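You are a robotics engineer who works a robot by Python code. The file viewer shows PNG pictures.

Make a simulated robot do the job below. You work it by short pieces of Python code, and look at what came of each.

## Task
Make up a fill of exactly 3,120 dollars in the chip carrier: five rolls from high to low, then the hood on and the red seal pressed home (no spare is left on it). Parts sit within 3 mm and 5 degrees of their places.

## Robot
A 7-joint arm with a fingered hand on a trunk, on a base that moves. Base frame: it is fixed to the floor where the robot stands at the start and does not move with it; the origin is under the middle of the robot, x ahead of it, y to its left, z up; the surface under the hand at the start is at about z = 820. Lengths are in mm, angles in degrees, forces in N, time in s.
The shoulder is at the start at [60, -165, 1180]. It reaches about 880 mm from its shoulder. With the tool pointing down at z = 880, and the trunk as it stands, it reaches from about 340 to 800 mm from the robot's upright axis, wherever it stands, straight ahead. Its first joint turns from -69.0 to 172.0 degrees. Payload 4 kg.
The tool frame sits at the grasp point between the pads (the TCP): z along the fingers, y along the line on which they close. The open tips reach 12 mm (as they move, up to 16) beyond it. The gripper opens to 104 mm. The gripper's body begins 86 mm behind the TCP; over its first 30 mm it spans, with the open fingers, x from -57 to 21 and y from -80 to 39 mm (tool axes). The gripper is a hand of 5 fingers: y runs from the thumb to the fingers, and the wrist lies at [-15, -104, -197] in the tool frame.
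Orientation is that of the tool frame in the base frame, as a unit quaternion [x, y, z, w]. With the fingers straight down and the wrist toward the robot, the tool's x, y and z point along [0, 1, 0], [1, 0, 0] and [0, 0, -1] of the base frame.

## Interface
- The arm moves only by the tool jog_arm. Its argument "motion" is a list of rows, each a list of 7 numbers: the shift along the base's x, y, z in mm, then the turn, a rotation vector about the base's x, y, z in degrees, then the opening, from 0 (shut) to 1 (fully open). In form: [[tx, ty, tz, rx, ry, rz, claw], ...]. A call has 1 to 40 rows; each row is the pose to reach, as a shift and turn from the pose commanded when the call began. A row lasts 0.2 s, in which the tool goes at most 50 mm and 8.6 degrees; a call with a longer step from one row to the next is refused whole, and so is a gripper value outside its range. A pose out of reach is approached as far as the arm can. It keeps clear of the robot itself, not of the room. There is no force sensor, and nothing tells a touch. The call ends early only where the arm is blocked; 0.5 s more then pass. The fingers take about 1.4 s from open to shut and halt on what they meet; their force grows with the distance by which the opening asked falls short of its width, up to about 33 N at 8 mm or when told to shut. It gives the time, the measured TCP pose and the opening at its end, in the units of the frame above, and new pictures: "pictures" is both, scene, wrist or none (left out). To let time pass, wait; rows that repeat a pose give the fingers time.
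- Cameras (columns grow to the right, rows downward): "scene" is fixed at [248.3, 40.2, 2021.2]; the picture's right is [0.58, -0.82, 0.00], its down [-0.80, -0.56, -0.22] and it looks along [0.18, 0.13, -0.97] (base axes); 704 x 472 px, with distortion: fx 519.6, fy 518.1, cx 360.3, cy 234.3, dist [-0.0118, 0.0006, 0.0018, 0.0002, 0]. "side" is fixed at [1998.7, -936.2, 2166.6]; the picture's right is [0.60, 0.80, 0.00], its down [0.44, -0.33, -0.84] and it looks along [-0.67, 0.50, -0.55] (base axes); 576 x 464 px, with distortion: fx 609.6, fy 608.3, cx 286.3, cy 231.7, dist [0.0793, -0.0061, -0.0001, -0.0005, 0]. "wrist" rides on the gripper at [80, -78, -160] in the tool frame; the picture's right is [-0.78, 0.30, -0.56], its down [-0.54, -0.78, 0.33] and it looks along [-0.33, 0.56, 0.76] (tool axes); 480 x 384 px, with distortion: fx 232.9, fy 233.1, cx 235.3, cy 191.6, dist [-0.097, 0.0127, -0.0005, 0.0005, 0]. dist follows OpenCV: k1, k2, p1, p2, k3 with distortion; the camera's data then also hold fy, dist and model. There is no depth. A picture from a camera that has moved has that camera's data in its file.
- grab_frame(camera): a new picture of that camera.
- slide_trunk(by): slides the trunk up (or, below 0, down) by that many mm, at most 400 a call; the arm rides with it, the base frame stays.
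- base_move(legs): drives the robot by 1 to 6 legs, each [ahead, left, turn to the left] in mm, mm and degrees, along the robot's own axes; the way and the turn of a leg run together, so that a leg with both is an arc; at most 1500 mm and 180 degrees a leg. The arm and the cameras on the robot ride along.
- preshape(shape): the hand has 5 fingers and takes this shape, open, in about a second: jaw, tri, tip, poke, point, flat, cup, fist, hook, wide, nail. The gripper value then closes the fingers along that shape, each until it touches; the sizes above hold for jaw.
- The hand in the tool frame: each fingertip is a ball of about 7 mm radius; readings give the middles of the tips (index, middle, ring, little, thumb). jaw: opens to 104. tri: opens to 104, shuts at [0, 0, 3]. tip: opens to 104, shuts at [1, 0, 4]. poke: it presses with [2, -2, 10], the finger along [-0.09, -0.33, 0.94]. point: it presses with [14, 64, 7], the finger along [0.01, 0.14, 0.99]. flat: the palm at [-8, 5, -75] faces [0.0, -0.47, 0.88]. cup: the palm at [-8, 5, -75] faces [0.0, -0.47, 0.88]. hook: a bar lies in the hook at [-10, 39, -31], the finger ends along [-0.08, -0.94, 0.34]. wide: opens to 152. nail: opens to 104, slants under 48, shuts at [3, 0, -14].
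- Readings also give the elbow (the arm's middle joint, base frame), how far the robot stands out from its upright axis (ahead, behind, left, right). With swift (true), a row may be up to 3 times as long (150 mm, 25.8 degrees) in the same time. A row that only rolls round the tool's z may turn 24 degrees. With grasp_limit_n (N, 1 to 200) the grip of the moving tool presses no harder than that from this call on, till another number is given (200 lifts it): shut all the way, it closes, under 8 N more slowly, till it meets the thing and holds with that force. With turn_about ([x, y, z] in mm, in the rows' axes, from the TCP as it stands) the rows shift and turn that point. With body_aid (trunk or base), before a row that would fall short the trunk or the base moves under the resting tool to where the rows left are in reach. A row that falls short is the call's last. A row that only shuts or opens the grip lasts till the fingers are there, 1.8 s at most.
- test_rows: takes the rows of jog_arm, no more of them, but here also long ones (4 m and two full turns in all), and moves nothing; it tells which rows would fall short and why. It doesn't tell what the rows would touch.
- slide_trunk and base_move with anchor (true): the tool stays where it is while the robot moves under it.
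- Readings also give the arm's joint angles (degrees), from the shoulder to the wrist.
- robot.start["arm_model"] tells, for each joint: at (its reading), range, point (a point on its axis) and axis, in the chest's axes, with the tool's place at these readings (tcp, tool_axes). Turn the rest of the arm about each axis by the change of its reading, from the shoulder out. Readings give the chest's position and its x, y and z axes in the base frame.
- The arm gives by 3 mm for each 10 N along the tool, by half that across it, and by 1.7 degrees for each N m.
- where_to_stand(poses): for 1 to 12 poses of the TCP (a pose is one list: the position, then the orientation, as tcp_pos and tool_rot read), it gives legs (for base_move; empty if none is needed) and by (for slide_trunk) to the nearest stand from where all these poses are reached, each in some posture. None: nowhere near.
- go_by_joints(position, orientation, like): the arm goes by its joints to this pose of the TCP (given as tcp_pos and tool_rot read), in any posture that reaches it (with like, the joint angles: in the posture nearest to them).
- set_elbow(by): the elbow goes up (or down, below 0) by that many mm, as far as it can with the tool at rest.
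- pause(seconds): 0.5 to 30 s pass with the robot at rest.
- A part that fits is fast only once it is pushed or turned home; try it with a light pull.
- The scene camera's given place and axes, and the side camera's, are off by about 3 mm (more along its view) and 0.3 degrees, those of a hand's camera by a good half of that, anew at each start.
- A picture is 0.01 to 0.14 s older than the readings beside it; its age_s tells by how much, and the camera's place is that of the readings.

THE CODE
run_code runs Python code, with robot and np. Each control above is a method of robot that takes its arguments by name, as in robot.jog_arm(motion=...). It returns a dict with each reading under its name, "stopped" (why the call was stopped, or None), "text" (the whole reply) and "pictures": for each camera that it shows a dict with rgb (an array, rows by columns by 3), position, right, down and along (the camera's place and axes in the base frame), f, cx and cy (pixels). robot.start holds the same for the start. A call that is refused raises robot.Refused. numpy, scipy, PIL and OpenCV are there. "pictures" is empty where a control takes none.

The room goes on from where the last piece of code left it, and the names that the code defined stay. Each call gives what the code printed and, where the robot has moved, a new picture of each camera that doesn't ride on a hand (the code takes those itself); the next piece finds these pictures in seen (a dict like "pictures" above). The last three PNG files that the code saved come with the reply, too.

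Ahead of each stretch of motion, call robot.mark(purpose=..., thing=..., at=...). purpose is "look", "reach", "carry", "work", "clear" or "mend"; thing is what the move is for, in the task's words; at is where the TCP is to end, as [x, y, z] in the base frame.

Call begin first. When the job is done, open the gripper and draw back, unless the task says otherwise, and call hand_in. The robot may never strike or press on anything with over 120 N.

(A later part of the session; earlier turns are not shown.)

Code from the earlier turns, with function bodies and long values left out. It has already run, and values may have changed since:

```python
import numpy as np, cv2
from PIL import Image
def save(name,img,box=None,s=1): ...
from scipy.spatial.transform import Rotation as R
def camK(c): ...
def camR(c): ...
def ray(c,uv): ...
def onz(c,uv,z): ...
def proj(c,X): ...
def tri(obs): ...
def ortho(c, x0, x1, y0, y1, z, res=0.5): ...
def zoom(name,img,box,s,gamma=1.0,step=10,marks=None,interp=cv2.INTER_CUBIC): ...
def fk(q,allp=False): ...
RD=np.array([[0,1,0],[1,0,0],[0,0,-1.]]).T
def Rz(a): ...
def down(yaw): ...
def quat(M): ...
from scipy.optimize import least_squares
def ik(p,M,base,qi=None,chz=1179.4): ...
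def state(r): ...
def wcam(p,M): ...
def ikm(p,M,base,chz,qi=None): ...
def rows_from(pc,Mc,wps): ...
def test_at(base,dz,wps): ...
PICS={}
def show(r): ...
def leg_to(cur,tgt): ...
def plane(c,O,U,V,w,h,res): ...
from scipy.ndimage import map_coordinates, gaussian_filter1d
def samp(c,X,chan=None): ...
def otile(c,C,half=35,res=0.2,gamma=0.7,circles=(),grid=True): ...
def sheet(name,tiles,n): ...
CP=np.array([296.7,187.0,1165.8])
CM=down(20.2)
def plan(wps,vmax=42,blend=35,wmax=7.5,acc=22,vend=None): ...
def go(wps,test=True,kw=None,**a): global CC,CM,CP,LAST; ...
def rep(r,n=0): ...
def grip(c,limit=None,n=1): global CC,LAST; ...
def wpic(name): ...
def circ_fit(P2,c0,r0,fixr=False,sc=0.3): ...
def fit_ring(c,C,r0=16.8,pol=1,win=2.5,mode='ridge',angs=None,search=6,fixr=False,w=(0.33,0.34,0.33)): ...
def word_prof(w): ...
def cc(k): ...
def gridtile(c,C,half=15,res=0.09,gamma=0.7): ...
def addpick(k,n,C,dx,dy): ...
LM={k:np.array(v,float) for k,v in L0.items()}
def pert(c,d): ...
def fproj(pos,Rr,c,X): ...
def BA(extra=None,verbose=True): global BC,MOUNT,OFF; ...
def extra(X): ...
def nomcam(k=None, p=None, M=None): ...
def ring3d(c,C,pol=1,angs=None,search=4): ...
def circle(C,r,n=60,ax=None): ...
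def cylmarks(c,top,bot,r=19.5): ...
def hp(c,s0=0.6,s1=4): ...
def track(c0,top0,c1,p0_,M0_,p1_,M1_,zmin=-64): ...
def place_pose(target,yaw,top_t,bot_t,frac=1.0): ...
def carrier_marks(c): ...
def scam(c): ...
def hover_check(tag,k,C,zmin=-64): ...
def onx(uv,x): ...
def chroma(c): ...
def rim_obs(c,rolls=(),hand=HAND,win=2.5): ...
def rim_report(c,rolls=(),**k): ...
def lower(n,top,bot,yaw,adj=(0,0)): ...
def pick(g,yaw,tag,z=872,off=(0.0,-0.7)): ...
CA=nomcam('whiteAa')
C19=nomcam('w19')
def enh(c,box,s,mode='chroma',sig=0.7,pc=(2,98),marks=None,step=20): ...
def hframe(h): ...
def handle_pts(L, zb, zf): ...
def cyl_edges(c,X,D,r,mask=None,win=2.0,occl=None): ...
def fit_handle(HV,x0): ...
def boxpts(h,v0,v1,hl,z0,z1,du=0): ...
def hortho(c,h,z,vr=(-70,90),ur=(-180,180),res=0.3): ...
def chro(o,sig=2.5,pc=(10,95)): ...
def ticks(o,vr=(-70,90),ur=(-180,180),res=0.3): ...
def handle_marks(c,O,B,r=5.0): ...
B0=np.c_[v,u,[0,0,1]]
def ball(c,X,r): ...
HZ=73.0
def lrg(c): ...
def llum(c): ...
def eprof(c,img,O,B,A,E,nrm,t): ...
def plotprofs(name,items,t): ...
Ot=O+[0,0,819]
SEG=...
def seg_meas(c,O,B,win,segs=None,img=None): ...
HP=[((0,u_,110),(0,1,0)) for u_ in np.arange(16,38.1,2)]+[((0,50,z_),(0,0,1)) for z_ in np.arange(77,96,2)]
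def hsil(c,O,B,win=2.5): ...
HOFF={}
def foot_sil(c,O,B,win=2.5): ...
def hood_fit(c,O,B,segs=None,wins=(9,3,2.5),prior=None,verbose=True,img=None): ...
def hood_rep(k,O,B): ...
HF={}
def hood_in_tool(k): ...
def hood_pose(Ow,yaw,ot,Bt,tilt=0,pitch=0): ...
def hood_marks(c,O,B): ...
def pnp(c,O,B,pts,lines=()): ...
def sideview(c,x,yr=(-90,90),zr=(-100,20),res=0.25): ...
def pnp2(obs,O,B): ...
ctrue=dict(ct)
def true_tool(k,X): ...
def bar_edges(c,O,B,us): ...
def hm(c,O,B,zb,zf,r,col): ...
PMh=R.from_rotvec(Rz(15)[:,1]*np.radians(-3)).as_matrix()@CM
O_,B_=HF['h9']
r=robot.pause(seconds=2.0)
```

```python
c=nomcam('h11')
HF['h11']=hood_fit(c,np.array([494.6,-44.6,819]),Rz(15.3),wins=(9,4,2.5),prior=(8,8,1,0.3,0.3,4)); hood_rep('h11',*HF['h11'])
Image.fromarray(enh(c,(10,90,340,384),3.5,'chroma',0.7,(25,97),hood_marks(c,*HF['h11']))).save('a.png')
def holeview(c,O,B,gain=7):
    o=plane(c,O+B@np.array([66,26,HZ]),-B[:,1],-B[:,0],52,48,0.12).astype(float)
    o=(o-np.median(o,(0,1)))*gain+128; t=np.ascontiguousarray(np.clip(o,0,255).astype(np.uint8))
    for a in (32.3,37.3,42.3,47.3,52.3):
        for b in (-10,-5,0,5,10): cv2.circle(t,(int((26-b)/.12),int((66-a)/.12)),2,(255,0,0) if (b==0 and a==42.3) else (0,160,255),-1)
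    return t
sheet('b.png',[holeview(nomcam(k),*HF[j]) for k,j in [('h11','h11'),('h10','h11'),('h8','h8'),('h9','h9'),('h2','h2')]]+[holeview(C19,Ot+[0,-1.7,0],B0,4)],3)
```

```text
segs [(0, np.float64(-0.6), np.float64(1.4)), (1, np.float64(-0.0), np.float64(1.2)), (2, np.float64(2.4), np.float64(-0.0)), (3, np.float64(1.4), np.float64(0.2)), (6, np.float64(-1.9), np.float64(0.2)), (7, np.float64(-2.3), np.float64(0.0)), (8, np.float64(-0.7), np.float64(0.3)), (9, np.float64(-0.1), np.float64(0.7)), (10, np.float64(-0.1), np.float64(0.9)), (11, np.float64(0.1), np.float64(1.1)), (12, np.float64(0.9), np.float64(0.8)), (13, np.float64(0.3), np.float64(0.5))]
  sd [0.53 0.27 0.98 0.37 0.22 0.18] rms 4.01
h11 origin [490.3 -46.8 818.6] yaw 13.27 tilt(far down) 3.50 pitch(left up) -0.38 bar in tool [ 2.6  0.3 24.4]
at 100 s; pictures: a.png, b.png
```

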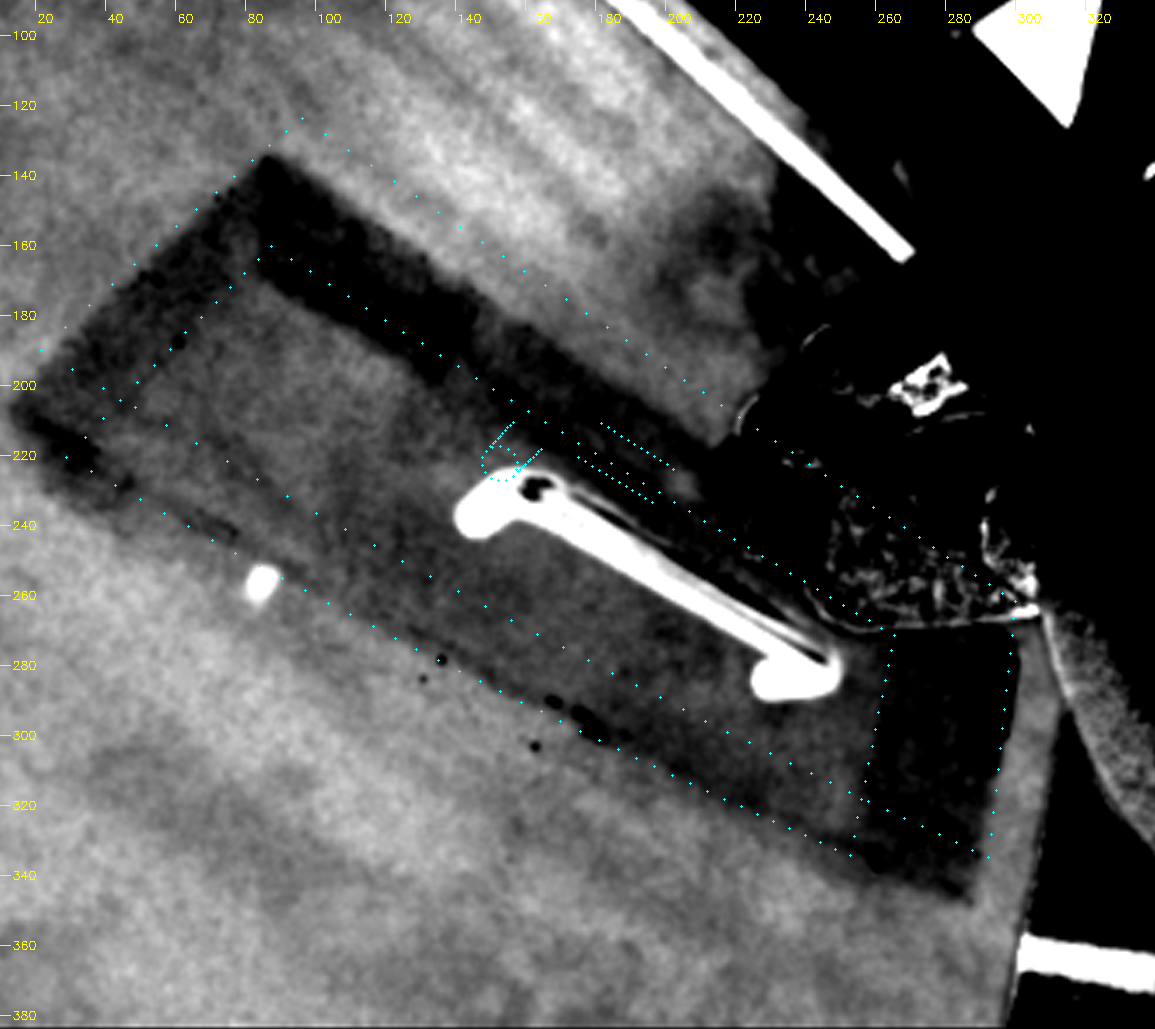

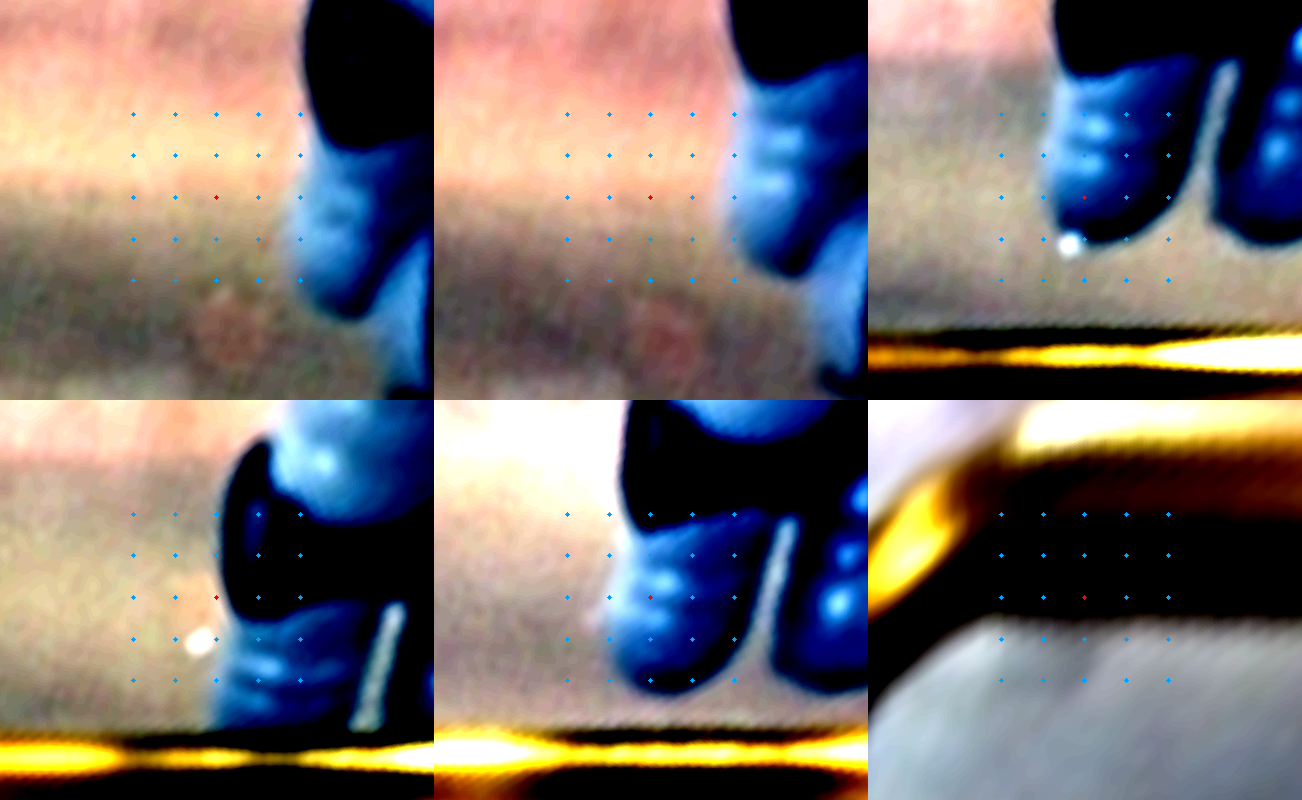

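```python
a1=onz(c,(146,237.5),892); a2=onz(c,(229.5,284.5),892); mid=(a1+a2)/2; yw=np.degrees(np.arctan2(-(a1-a2)[0],(a1-a2)[1])); print(mid,yw,np.linalg.norm(a1-a2))
HF['h11']=hood_fit(c,np.array([mid[0],mid[1],819]),Rz(yw),wins=(4,2.5,2.5),prior=(4,4,2,0.3,0.3,4)); hood_rep('h11',*HF['h11'])
Image.fromarray(enh(c,(10,90,340,384),3.5,'chroma',0.7,(25,97),hood_marks(c,*HF['h11']))).save('a.png')
def holeview(c,O,B,mode):
    o=plane(c,O+B@np.array([62.3,20,HZ]),-B[:,1],-B[:,0],40,40,0.09).astype(float)+1
    g=np.log(o[...,0])-np.log(o[...,1]) if mode==0 else np.log(o.mean(2)); g=cv2.GaussianBlur(g,(0,0),4)
    g=g-np.median(g[:,:100],1,keepdims=True); g=128+g*(2500 if mode==0 else 1200)
    t=np.ascontiguousarray(np.dstack([np.clip(g,0,255)]*3).astype(np.uint8))
    for a in (32.3,37.3,42.3,47.3,52.3):
        for b in (-10,-5,0,5,10): cv2.circle(t,(int((20-b)/.09),int((62.3-a)/.09)),2,(255,0,0) if (b==0 and a==42.3) else (0,160,255),-1)
    return t
sheet('b.png',[holeview(nomcam(k),*HF[j],m) for m in (0,1) for k,j in [('h11','h11'),('h10','h11'),('h9','h9')]],3)
```

```text
[478.90522737 -50.83056862 892.        ] 13.186504967855475 99.94187492453959
  segs [(0, np.float64(0.2), np.float64(1.4)), (1, np.float64(-0.1), np.float64(1.5)), (2, np.float64(0.5), np.float64(1.5)), (3, np.float64(0.3), np.float64(1.1)), (4, np.float64(-0.3), np.float64(0.7)), (5, np.float64(-0.2), np.float64(1.2)), (6, np.float64(-0.0), np.float64(1.4)), (7, np.float64(-0.5), np.float64(0.7)), (8, np.float64(-0.0), np.float64(1.0)), (9, np.float64(0.1), np.float64(0.6)), (10, np.float64(0.1), np.float64(0.2)), (11, np.float64(-0.2), np.float64(0.4)), (12, np.float64(1.4), np.float64(0.3))]
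  sd [0.28 0.22 0.84 0.33 0.17 0.11] rms 0.65
h11 origin [478.5 -50.4 819.9] yaw 13.26 tilt(far down) -0.18 pitch(left up) 0.30 bar in tool [  1.1 -19.1  21.9]
at 100 s; pictures: a.png, b.png
```

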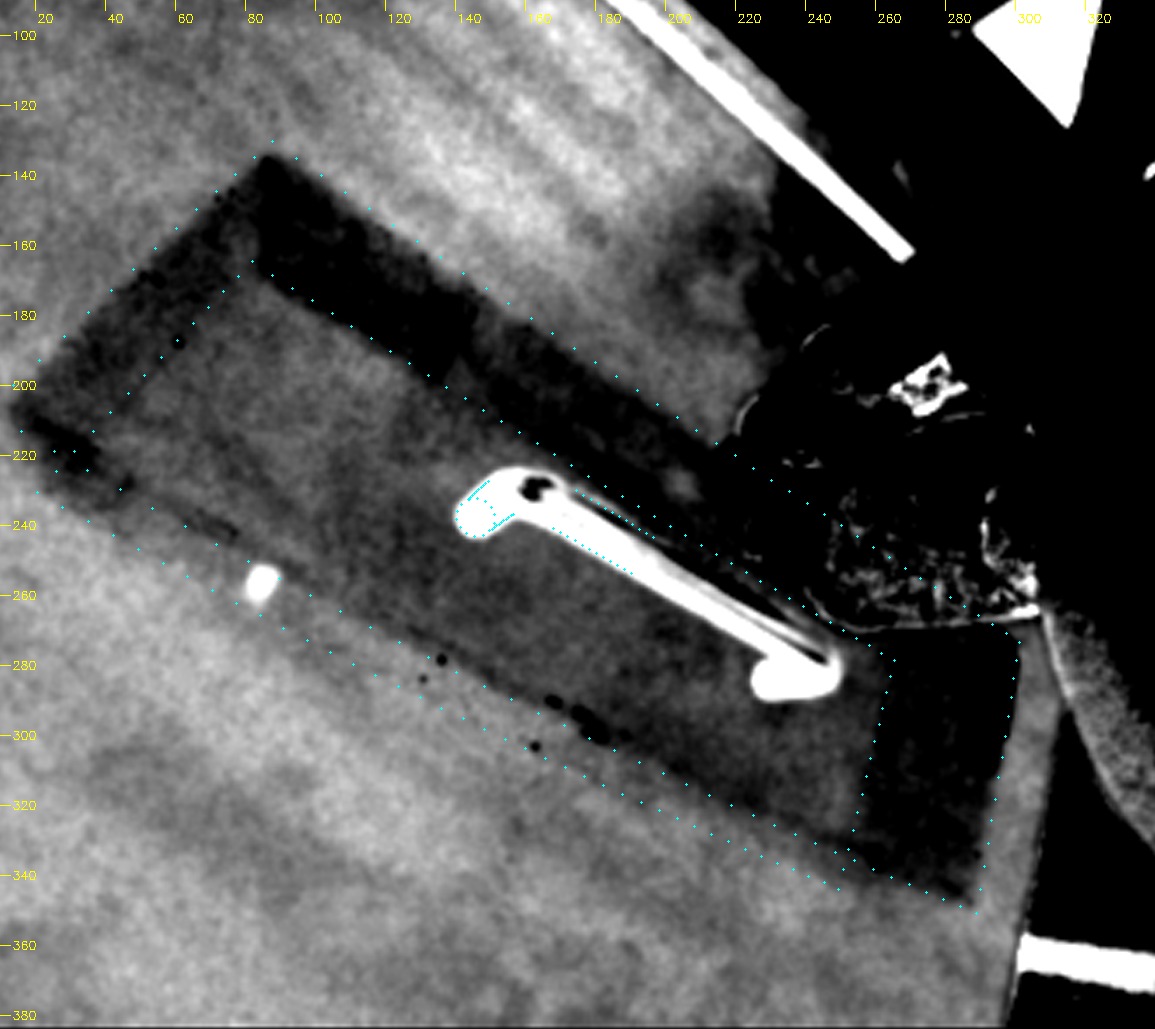

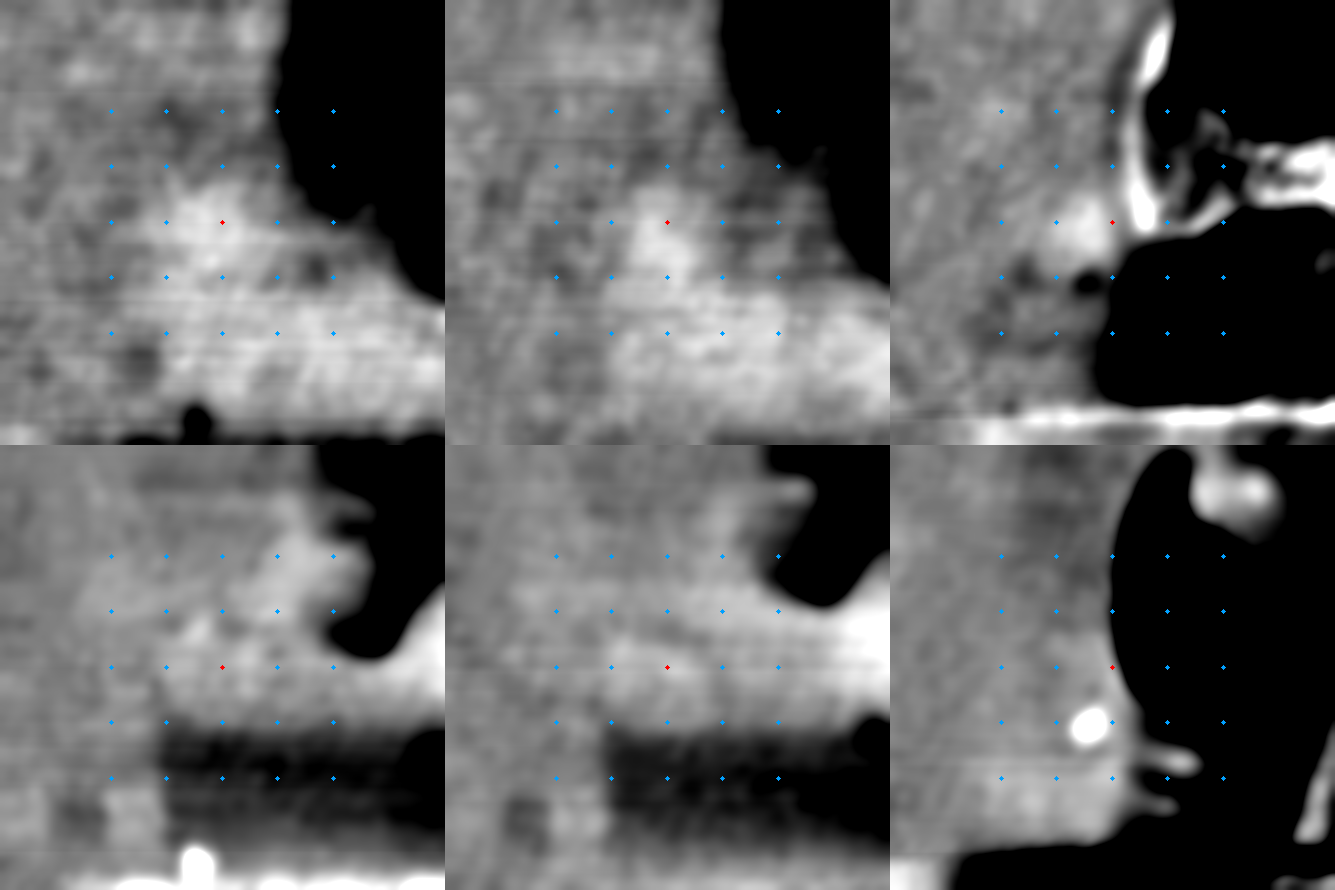

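```python
def holeview(c,O,B,gain=7):
    o=plane(c,O+B@np.array([57.3,15,HZ]),-B[:,1],-B[:,0],30,30,0.0675).astype(float); o=cv2.GaussianBlur(o,(0,0),4)
    o=(o-np.median(o,(0,1)))*gain+128; t=np.ascontiguousarray(np.clip(o,0,255).astype(np.uint8))
    for a in (32.3,37.3,42.3,47.3,52.3):
        for b in (-10,-5,0,5,10): cv2.circle(t,(int((15-b)/.0675),int((57.3-a)/.0675)),2,(255,0,0) if (b==0 and a==42.3) else (0,160,255),-1)
    return t
tl=[holeview(nomcam(k),*HF[j],9) for k,j in [('h11','h11'),('h10','h11'),('h9','h9')]]
for k in ['w4','w3','w18']:
    cc_=BC[k] if k in BC else nomcam(k); t_=otile(cc_,LM['post'],15,0.0675,0.7,grid=False)
    for a in range(-2,3):
        for b in range(-2,3): cv2.circle(t_,(int(222+a*5/.0675),int(222+b*5/.0675)),2,(0,160,255),-1)
    tl.append(t_)
sheet('a.png',tl,3)
cen=(LM['NL']+LM['FR'])/2; BCAR=Rz(8.29); OCAR=np.array([cen[0],cen[1],0])-11.85*BCAR[:,0]
def carview(c,z,v0,v1,u0,u1,res=0.06):
    o=plane(c,OCAR+BCAR@np.array([v1,u1,z]),-BCAR[:,1],-BCAR[:,0],u1-u0,v1-v0,res); o=np.ascontiguousarray(np.clip((o/255.)**0.7*300,0,255).astype(np.uint8))
    for a in range(int(v0),int(v1)+1,2):
        y=int((v1-a)/res); cv2.line(o,(0,y),(12,y),(255,255,0),1); cv2.putText(o,str(a),(14,y+4),0,0.35,(255,255,0),1)
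    for b in range(int(u0),int(u1)+1,2):
        x=int((u1-b)/res); cv2.line(o,(x,0),(x,10),(255,255,0),1); cv2.putText(o,str(b),(x-10,22),0,0.3,(255,255,0),1)
    return o
sheet('b.png',[carview(BC['w4'],839.2,52,76,20,44),carview(nomcam('w15'),839.2,-52,-28,80,104),carview(nomcam('w12'),839.2,-52,-28,144,168),carview(nomcam('w19'),839.2,52,76,-168,-144),carview(nomcam('w21'),839.2,-52,-28,-168,-144),carview(nomcam('w12'),839.2,52,76,144,168)],3)
```

```text
at 100 s; pictures: a.png, b.png
```

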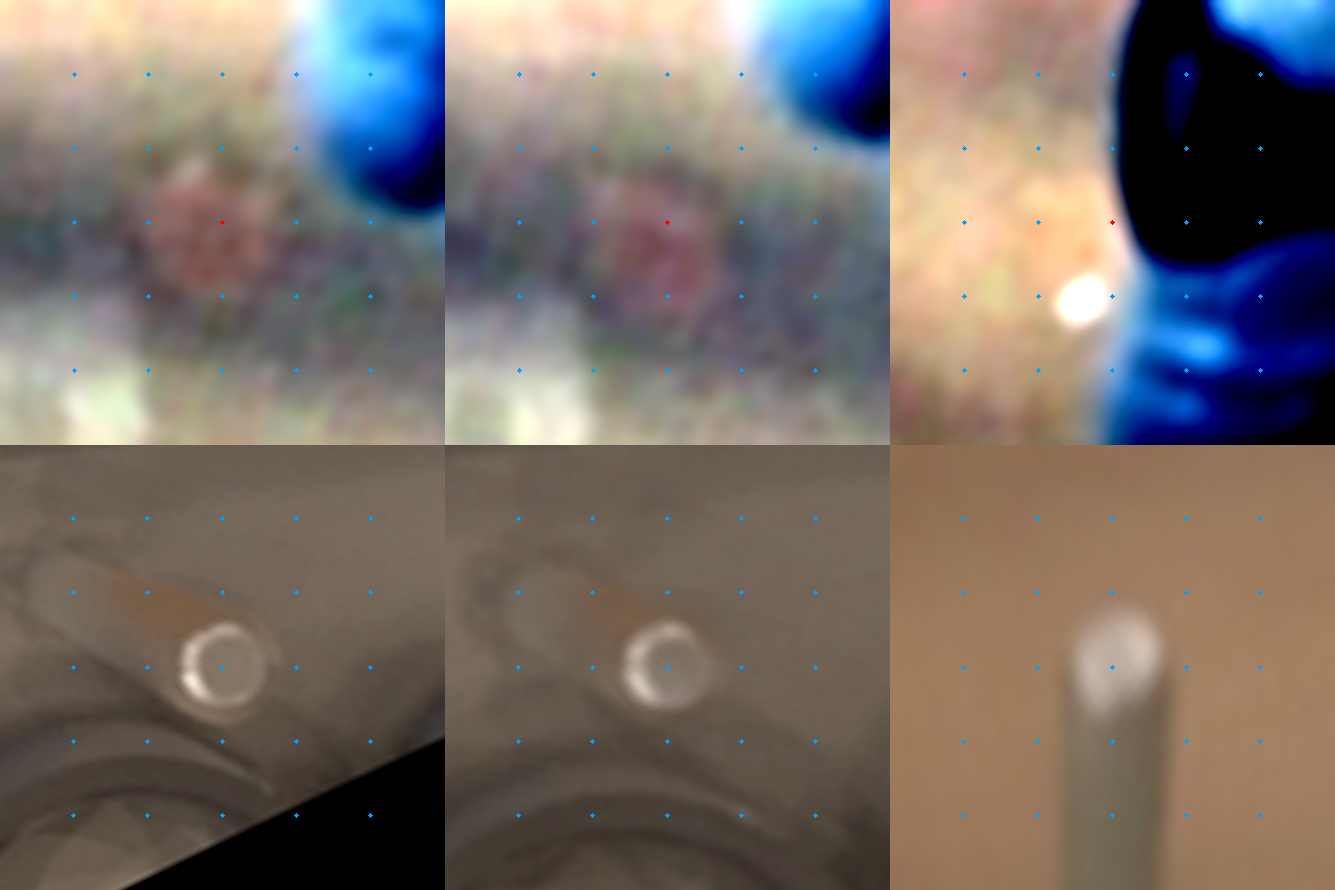

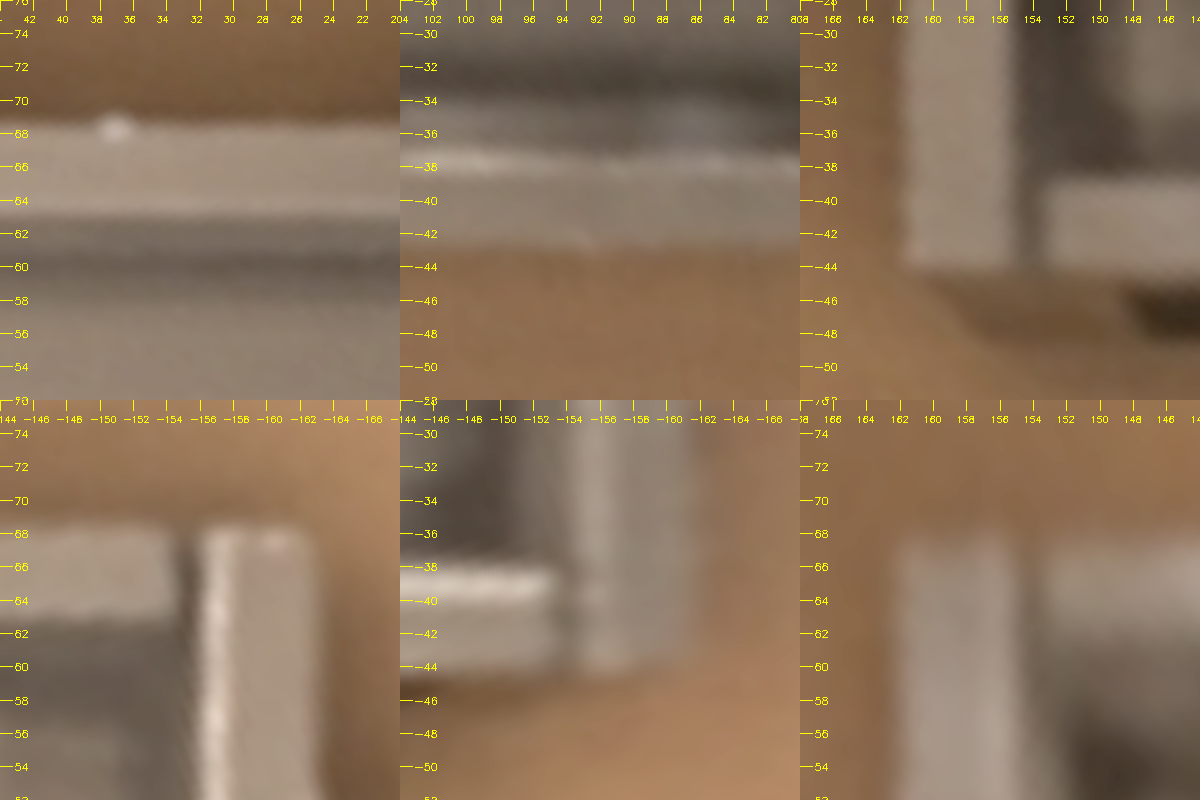

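```python
def Mhand(yaw,tilt,pitch=0): return R.from_euler('ZYX',[yaw,tilt,pitch],degrees=True).as_matrix()@RD
T2C=np.array([2.3,-0.3,-1.3])       # true tool -> commanded tool (as the camera model sees it)
O_,B_=HF['h11']; bar=np.array([O_[0],O_[1],927.8]); Mh=Mhand(13.1,-10)
pg=bar-Mh@(np.array([-0.5,2.5,-15.5])+T2C); print(pg)
fin=OCAR+[0,0,940]; Mf=Mhand(8.1,-10)
print(robot.test_rows(motion=rows_from(CP,CM,[(pg,Mh,.3),(pg+[0,0,135],Mh,0),(fin+[0,0,100],Mf,0),(fin+[0,0,-20],Mf,0)]))['text'].split('fingertips')[0])
robot.mark(purpose='mend',thing='hood',at=list(pg))
r=go([(pg-Mh@np.array([0,0,42.]),Mh,0.32),(pg-Mh@np.array([0,0,25.]),Mh,0.3),(pg,Mh,0.3)],vmax=10,wmax=3,acc=6,blend=[4,2]); print(r['fingertips'])
wpic('h12'); c=nomcam('h12')
HF['h12']=hood_fit(c,np.array([O_[0],O_[1],819.5]),Rz(13.2),wins=(4,2.5),prior=(4,4,2,0.3,0.3,4)); hood_rep('h12',*HF['h12'])
print('bar in true tool',true_tool('h12',HF['h12'][0]+HF['h12'][1]@[0,0,108.5]).round(1))
zoom('a.png',c['rgb'],(150,160,300,290),7,0.7,10,hood_marks(c,*HF['h12']));
```

```text
[479.62084407 -51.98116464 910.87320376]
every row is in reach

rows 8 t 102.1 stopped None cmd [479.6 -52.  910.9] err [-1.5  0.6  0.1] [-0.22  0.17  0.34] w 28.7 q [76.1, 74.7, -103.0, 114.5, 23.9, -46.4, 79.6] chest [-122.6, 46.9, 1246.2]
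[[9.6, 22.4, 3.8], [-8.6, 21.8, 3.6], [-24.5, -6.9, -54.7], [-36.3, -8.1, -61.0], [0.1, -23.2, 2.6]]
h12 cam in cmd tool [  80.5  -78.  -160.6]
  segs [(0, np.float64(-0.0), np.float64(1.5)), (1, np.float64(-0.1), np.float64(1.8)), (2, np.float64(0.9), np.float64(1.1)), (3, np.float64(-1.5), np.float64(0.8)), (4, np.float64(0.6), np.float64(0.7)), (5, np.float64(0.7), np.float64(0.9)), (6, np.float64(0.5), np.float64(0.7)), (7, np.float64(0.3), np.float64(1.2)), (8, np.float64(0.1), np.float64(0.9)), (9, np.float64(0.5), np.float64(0.4)), (10, np.float64(-0.1), np.float64(0.4)), (11, np.float64(-1.3), np.float64(0.6)), (13, np.float64(-0.4), np.float64(0.4))]
  sd [0.45 0.19 0.68 0.25 0.27 0.14] rms 0.79
h12 origin [478.  -50.6 820.2] yaw 12.73 tilt(far down) -0.91 pitch(left up) 0.04 bar in tool [  1.6   0.4 -19.6]
bar in true tool [ -0.8   0.2 -16.8]
at 102 s; pictures: scene, side, a.png
```

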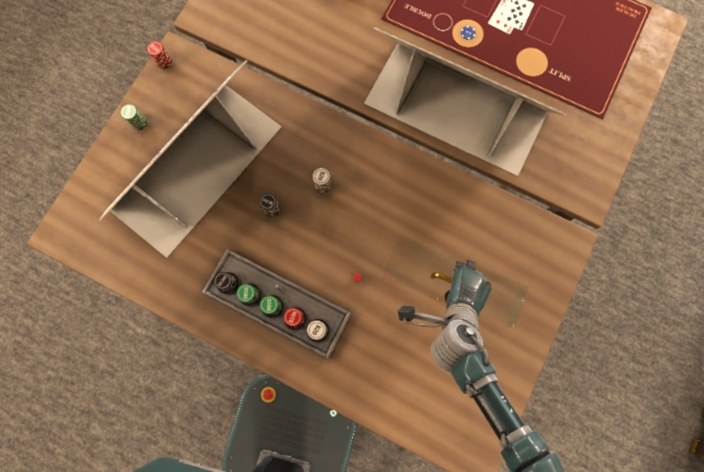

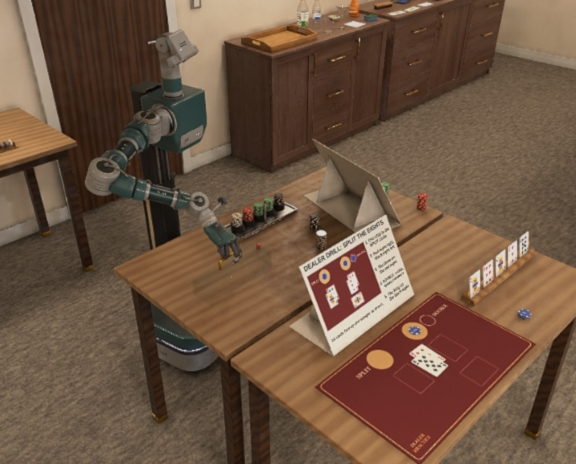

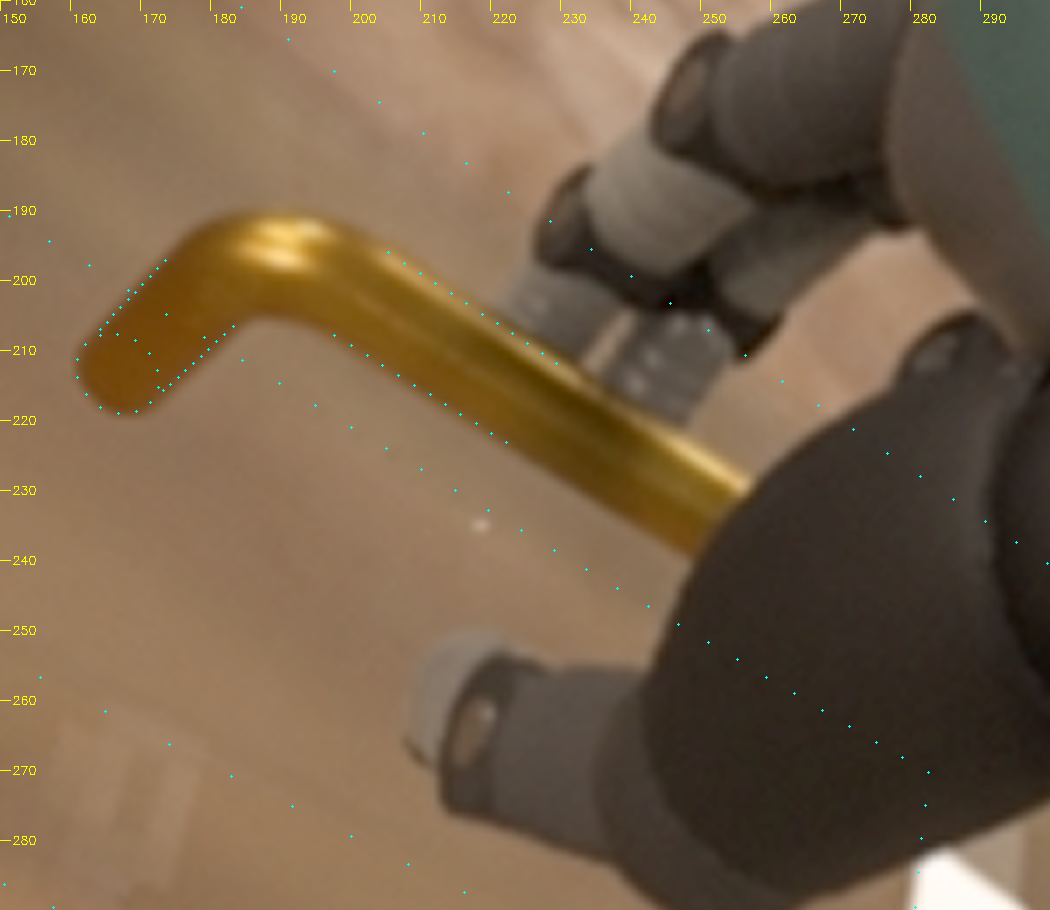

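```python
r=grip(0.0,12,n=3)
wpic('h13'); c=nomcam('h13')
zoom('a.png',c['rgb'],(150,160,300,290),7,0.7,10,hood_marks(c,*HF['h12']));
```

```text
rows 3 t 104.0 stopped None cmd [479.6 -52.  910.9] err [-1.7  0.1 -0.3] [-0.2   0.17  0.18] w 0.0 q [76.0, 74.7, -103.0, 114.5, 23.8, -46.5, 79.6] chest [-122.6, 46.8, 1246.2]
[[9.0, 4.5, 3.1], [-8.5, 1.9, 3.0], [-24.1, -6.7, -60.4], [-35.8, -8.4, -65.9], [1.2, -3.0, 2.5]]
h13 cam in cmd tool [  80.3  -78.3 -160.2]
at 104 s; pictures: scene, side, a.png
```

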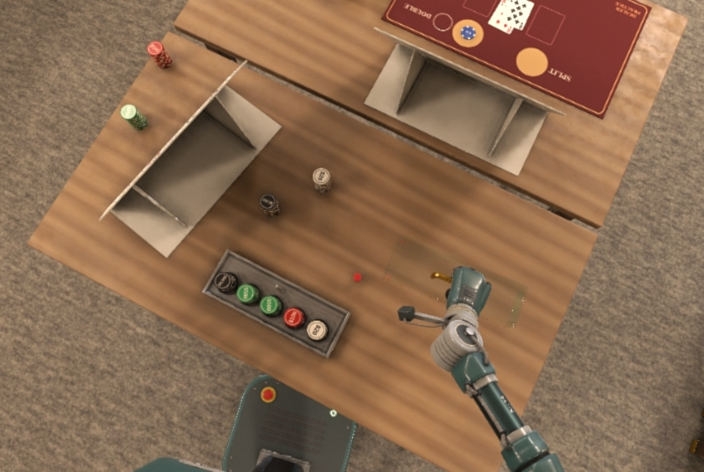

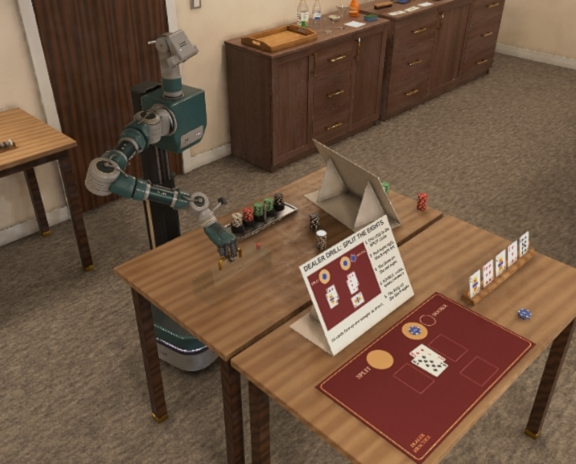

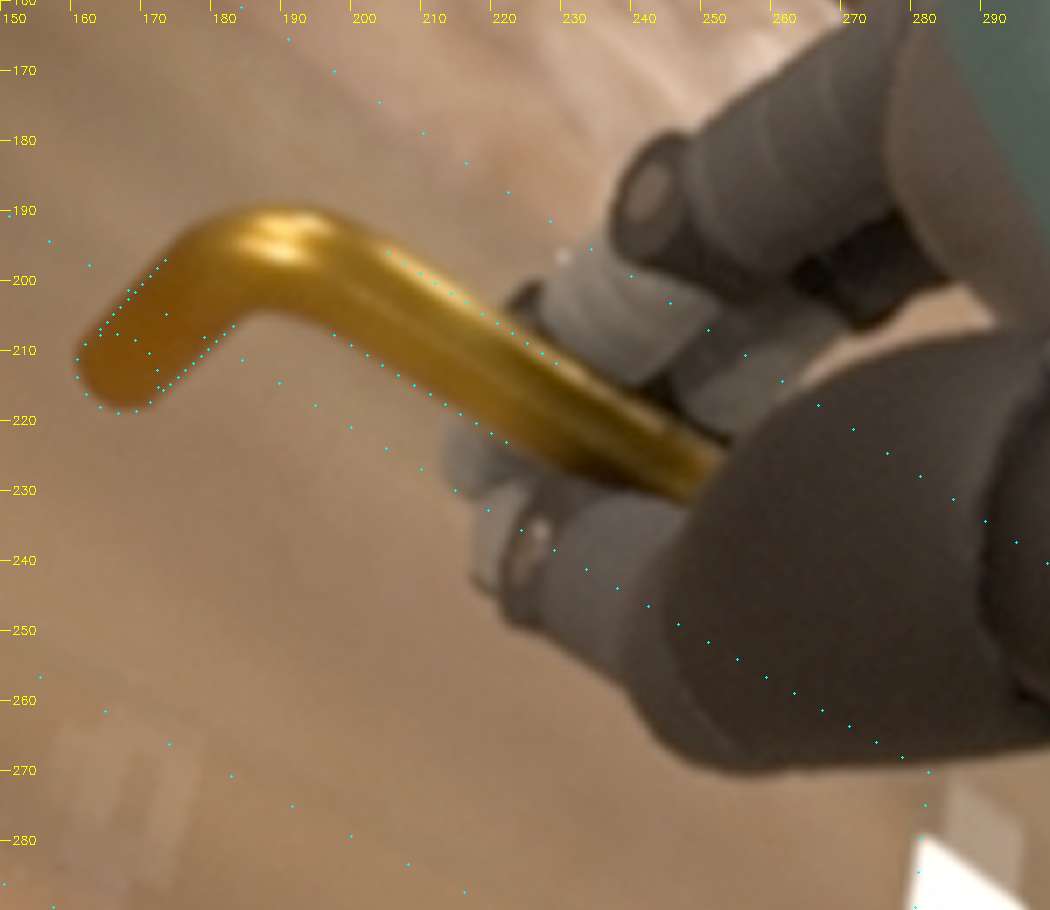

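```python
cal=[]
for k,j in [('h2','h2'),('h8','h8'),('h11','h11'),('h10','h11'),('h12','h12'),('h13','h12')]:
    c=nomcam(k); O_,B_=HF[j]; cal.append((k,O_,B_,seg_meas(c,O_,B_,2.5),hsil(c,O_,B_),foot_sil(c,O_,B_)))
O_,B_=hood_fit(nomcam('h1'),Ot,B0,wins=(3,2.5),prior=(4,4,2,.3,.3,3),verbose=False); c=nomcam('h1'); cal.append(('h1',O_,B_,seg_meas(c,O_,B_,2.5),hsil(c,O_,B_),foot_sil(c,O_,B_)))
MP0=dict(zb=108.5,rb=5.0,rl0=5.3,rl1=5.0,rf=4.8,hz=73.,topL=-1.5,topF=-2.5,topN=-0.2,botN=-0.1)
MS=dict(zb=0.7,rb=0.5,rl0=.3,rl1=.3,rf=.3,hz=1.0,topL=1.,topF=1.,topN=1.,botN=1.)
def hres(O2,B2,m,hs,fs,Q,wseg=1.0):
    r=[]
    for i,o_,g,(ro,rd) in m:
        n,A,E,nr,sg=SEG[i]; mid=(np.array(A)+E)/2.+Q[n]*np.array(nr)
        if mid[2]>1: mid[2]=Q['hz']
        X=O2+B2@mid; nn=np.cross(B2@(np.array(E,float)-A),rd); nn/=np.linalg.norm(nn); r.append(wseg*((X-ro)@nn)/(0.35 if g>0.6 else 0.6 if g>0.3 else 1.5))
    for k,(o_,(ro,rd)) in hs.items():
        if k not in HOFF: continue
        x=np.array(HP[k[0]][0],float)
        if k[0]<12: x[2]=Q['zb']; rr=Q['rb']
        else: rr=Q['rl0'] if k[1]==-1 else Q['rl1']
        X=O2+B2@x; nn=np.cross(B2@np.array(HP[k[0]][1],float),rd); nn/=np.linalg.norm(nn); r.append((-(X-ro)@nn-k[1]*rr)/0.3)
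    for a,(o_,(ro,rd),d) in fs.items():
        X=O2+B2@(np.array([0,50,Q['hz']])+Q['rf']*d); nn=np.cross(B2@np.cross([0,0,1],d),rd); nn/=np.linalg.norm(nn); r.append((X-ro)@nn/0.3)
    return np.array(r)
ks=list(MP0)
def fcal(x):
    Q=dict(zip(ks,x[:len(ks)])); r=[np.array([(Q[k]-MP0[k])/MS[k] for k in ks]),[(Q['topN']-Q['botN'])/0.3]]
    for (k,O_,B_,m,hs,fs),y in zip(cal,x[len(ks):].reshape(-1,6)):
        r+=[hres(y[:3],R.from_euler('ZYX',y[3:],degrees=True).as_matrix(),m,hs,fs,Q),[(y[2]-819)/0.8,y[4]/0.12,y[5]/0.12]]
    return np.concatenate(r)
x0=np.r_[list(MP0.values()),np.concatenate([np.r_[O_,R.from_matrix(B_).as_euler('ZYX',degrees=True)] for k,O_,B_,*_ in cal])]
s=least_squares(fcal,x0,loss='soft_l1'); MQ=dict(zip(ks,s.x[:len(ks)])); print({k:round(v,2) for k,v in MQ.items()},s.cost)
for (k,*_),y in zip(cal,s.x[len(ks):].reshape(-1,6)): print(k,y.round(2))
def hood_fit(c,O,B,segs=None,wins=(6,3,2.5),prior=(3,3,3,5,5,5),verbose=True,barz=None,k=None):
    piv=np.array([0,0,108.]); Op,Bp=O.copy(),B.copy()
    for win in wins:
        m=seg_meas(c,O,B,win,segs); hs=hsil(c,O,B); fs=foot_sil(c,O,B)
        def pose(x):
            B2=B@R.from_rotvec(np.radians(x[3:])).as_matrix(); return O+B@piv+B@x[:3]-B2@piv,B2
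        def fp(x):
            O2,B2=pose(x); d=Bp.T@(O2+B2@piv-Op-Bp@piv)
            return np.r_[hres(O2,B2,m,hs,fs,MQ),np.r_[d,np.degrees(R.from_matrix(Bp.T@B2).as_rotvec())]/np.array(prior)]
        s=least_squares(fp,np.zeros(6),loss='soft_l1'); O,B=pose(s.x)
    if verbose: print('  segs',[(i,float(round(o_,1)),float(round(g,1))) for i,o_,g,_ in seg_meas(c,O,B,2.5,segs)]); print('  sd',np.sqrt(np.diag(np.linalg.inv(s.jac.T@s.jac))).round(2),'rms',np.sqrt(np.mean(s.fun[:-6]**2)).round(2))
    return O,B
for k,j in [('h2','h2'),('h11','h11'),('h12','h12'),('h13','h12')]:
    o_,b_=hood_fit(nomcam(k),*HF[j],wins=(2.5,2.5),verbose=False); hood_rep(k,o_,b_)
    if k in('h11','h13'): HF[k]=(o_,b_)
sheet('a.png',[holeview(nomcam(k),*HF['h11'],9) for k in ['h11','h10']],2)
```

```text
{'zb': np.float64(108.7), 'rb': np.float64(5.06), 'rl0': np.float64(5.19), 'rl1': np.float64(5.2), 'rf': np.float64(4.94), 'hz': np.float64(72.47), 'topL': np.float64(-0.29), 'topF': np.float64(-1.81), 'topN': np.float64(0.28), 'botN': np.float64(0.08)} 70.65227693484991
h2 [ 5.2694e+02 -6.3580e+01  8.1828e+02  9.2100e+00  5.0000e-02 -5.0000e-02]
h8 [ 4.9553e+02 -4.5520e+01  8.1935e+02  1.5240e+01  6.0000e-02  1.0000e-02]
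h11 [ 4.7906e+02 -5.1170e+01  8.1915e+02  1.3250e+01  0.0000e+00  5.0000e-02]
h10 [ 4.7841e+02 -5.1110e+01  8.1928e+02  1.3340e+01 -3.0000e-02  3.0000e-02]
h12 [ 4.7796e+02 -5.1250e+01  8.1958e+02  1.2690e+01 -9.0000e-02  2.0000e-02]
h13 [ 4.7866e+02 -5.0570e+01  8.1970e+02  1.3050e+01 -1.4000e-01  6.0000e-02]
h1 [ 5.2680e+02 -6.2650e+01  8.1851e+02  9.1500e+00  2.0000e-02 -3.0000e-02]
h2 origin [526.8 -63.8 818.4] yaw 9.17 tilt(far down) 0.12 pitch(left up) -0.16 bar in tool [-1.   1.3 -0.4]
h11 origin [478.9 -50.5 818.3] yaw 13.30 tilt(far down) 0.13 pitch(left up) 0.54 bar in tool [  0.4 -18.2  23.6]
h12 origin [478.1 -52.1 821.6] yaw 12.47 tilt(far down) -0.82 pitch(left up) -0.71 bar in tool [  1.6   0.6 -21. ]
h13 origin [478.8 -51.2 822.5] yaw 12.81 tilt(far down) -1.23 pitch(left up) -0.59 bar in tool [  2.1   0.8 -21.8]
at 104 s; pictures: a.png
```

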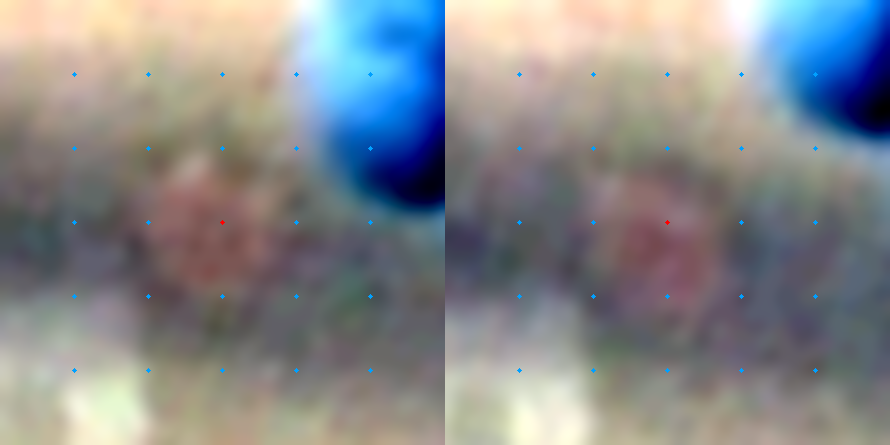

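```python
robot.mark(purpose='carry',thing='hood',at=[210.5,251.2,925])
vh=Rz(13.1)[:,0]; p=CP.copy()
r=go([(p+[0,0,4]+vh*1,None,None),(p+[0,0,13]+vh*15,None,None),(p+[0,0,38]+vh*15,None,None)],vmax=6,acc=4,blend=3); print(r['fingertips'])
wpic('h14'); c=nomcam('h14')
O_,B_=HF['h12']; barp=CP+CM@(np.array([-0.8,2.5,-12.5])+T2C)
best=None
for tl_ in (4,7,10):
    Bg=R.from_euler('ZYX',[13,tl_,0],degrees=True).as_matrix(); o_,b_=hood_fit(c,barp-Bg@[0,0,108.5],Bg,wins=(8,4,2.5),prior=(2,2,2,5,5,5)); hood_rep('h14',o_,b_)
HF['h14']=(o_,b_)
Image.fromarray(enh(c,(10,60,340,384),3.5,'chroma',0.7,(25,97),hood_marks(c,*HF['h14']))).save('a.png')
zoom('b.png',c['rgb'],(150,160,300,290),7,0.7,10,hood_marks(c,*HF['h14']));
```

```text
rows 8 t 106.0 stopped None cmd [494.2 -48.6 948.9] err [-1.5  0.3  0.2] [-0.14  0.27  0.26] w 0.0 q [80.3, 75.0, -101.2, 114.4, 31.6, -48.2, 73.1] chest [-121.5, 48.8, 1249.8]
[[8.4, 4.3, 3.8], [-8.5, 1.9, 3.0], [-25.3, -4.0, -66.0], [-37.1, -6.1, -70.0], [-0.2, -3.3, 2.2]]
h14 cam in cmd tool [  79.3  -79.  -161.5]
  segs [(1, 0.4, 0.2), (2, 1.3, 0.2), (3, -0.3, 0.1), (4, 0.6, 0.1), (6, -0.2, 0.6), (11, -1.8, 0.1), (12, 1.8, 0.3)]
  sd [1.34 0.67 1.88 0.84 0.82 0.42] rms 2.33
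h14 origin [487.  -54.1 866.5] yaw 12.78 tilt(far down) -0.91 pitch(left up) -2.30 bar in tool [  0.7  -5.1 -28.9]
  segs [(0, 0.6, 0.9), (1, 1.9, 0.1), (2, -1.5, -0.0), (3, -2.2, 0.1), (6, 1.2, 0.6), (7, -0.8, 0.4), (8, 2.1, 0.2), (9, 0.9, 0.2), (13, 0.3, 0.2)]
  sd [1.72 0.58 1.79 0.78 1.03 0.6 ] rms 2.61
h14 origin [468.4 -58.1 875.1] yaw 11.83 tilt(far down) 10.27 pitch(left up) -2.95 bar in tool [  1.8  -1.6 -35.1]
  segs [(0, 0.2, 0.9), (1, -0.0, 0.2), (2, -0.1, 0.1), (4, 1.8, 0.1), (6, 1.7, 0.6), (7, -0.0, 0.3), (8, 0.6, -0.0), (11, 2.4, 0.2), (12, 0.5, 0.1), (13, 0.2, 0.2)]
  sd [1.93 0.65 1.81 0.84 1.09 0.65] rms 2.48
h14 origin [465.8 -57.4 873.4] yaw 13.12 tilt(far down) 12.69 pitch(left up) -1.89 bar in tool [  1.5   0.1 -32.3]
at 106 s; pictures: scene, side, a.png, b.png
```

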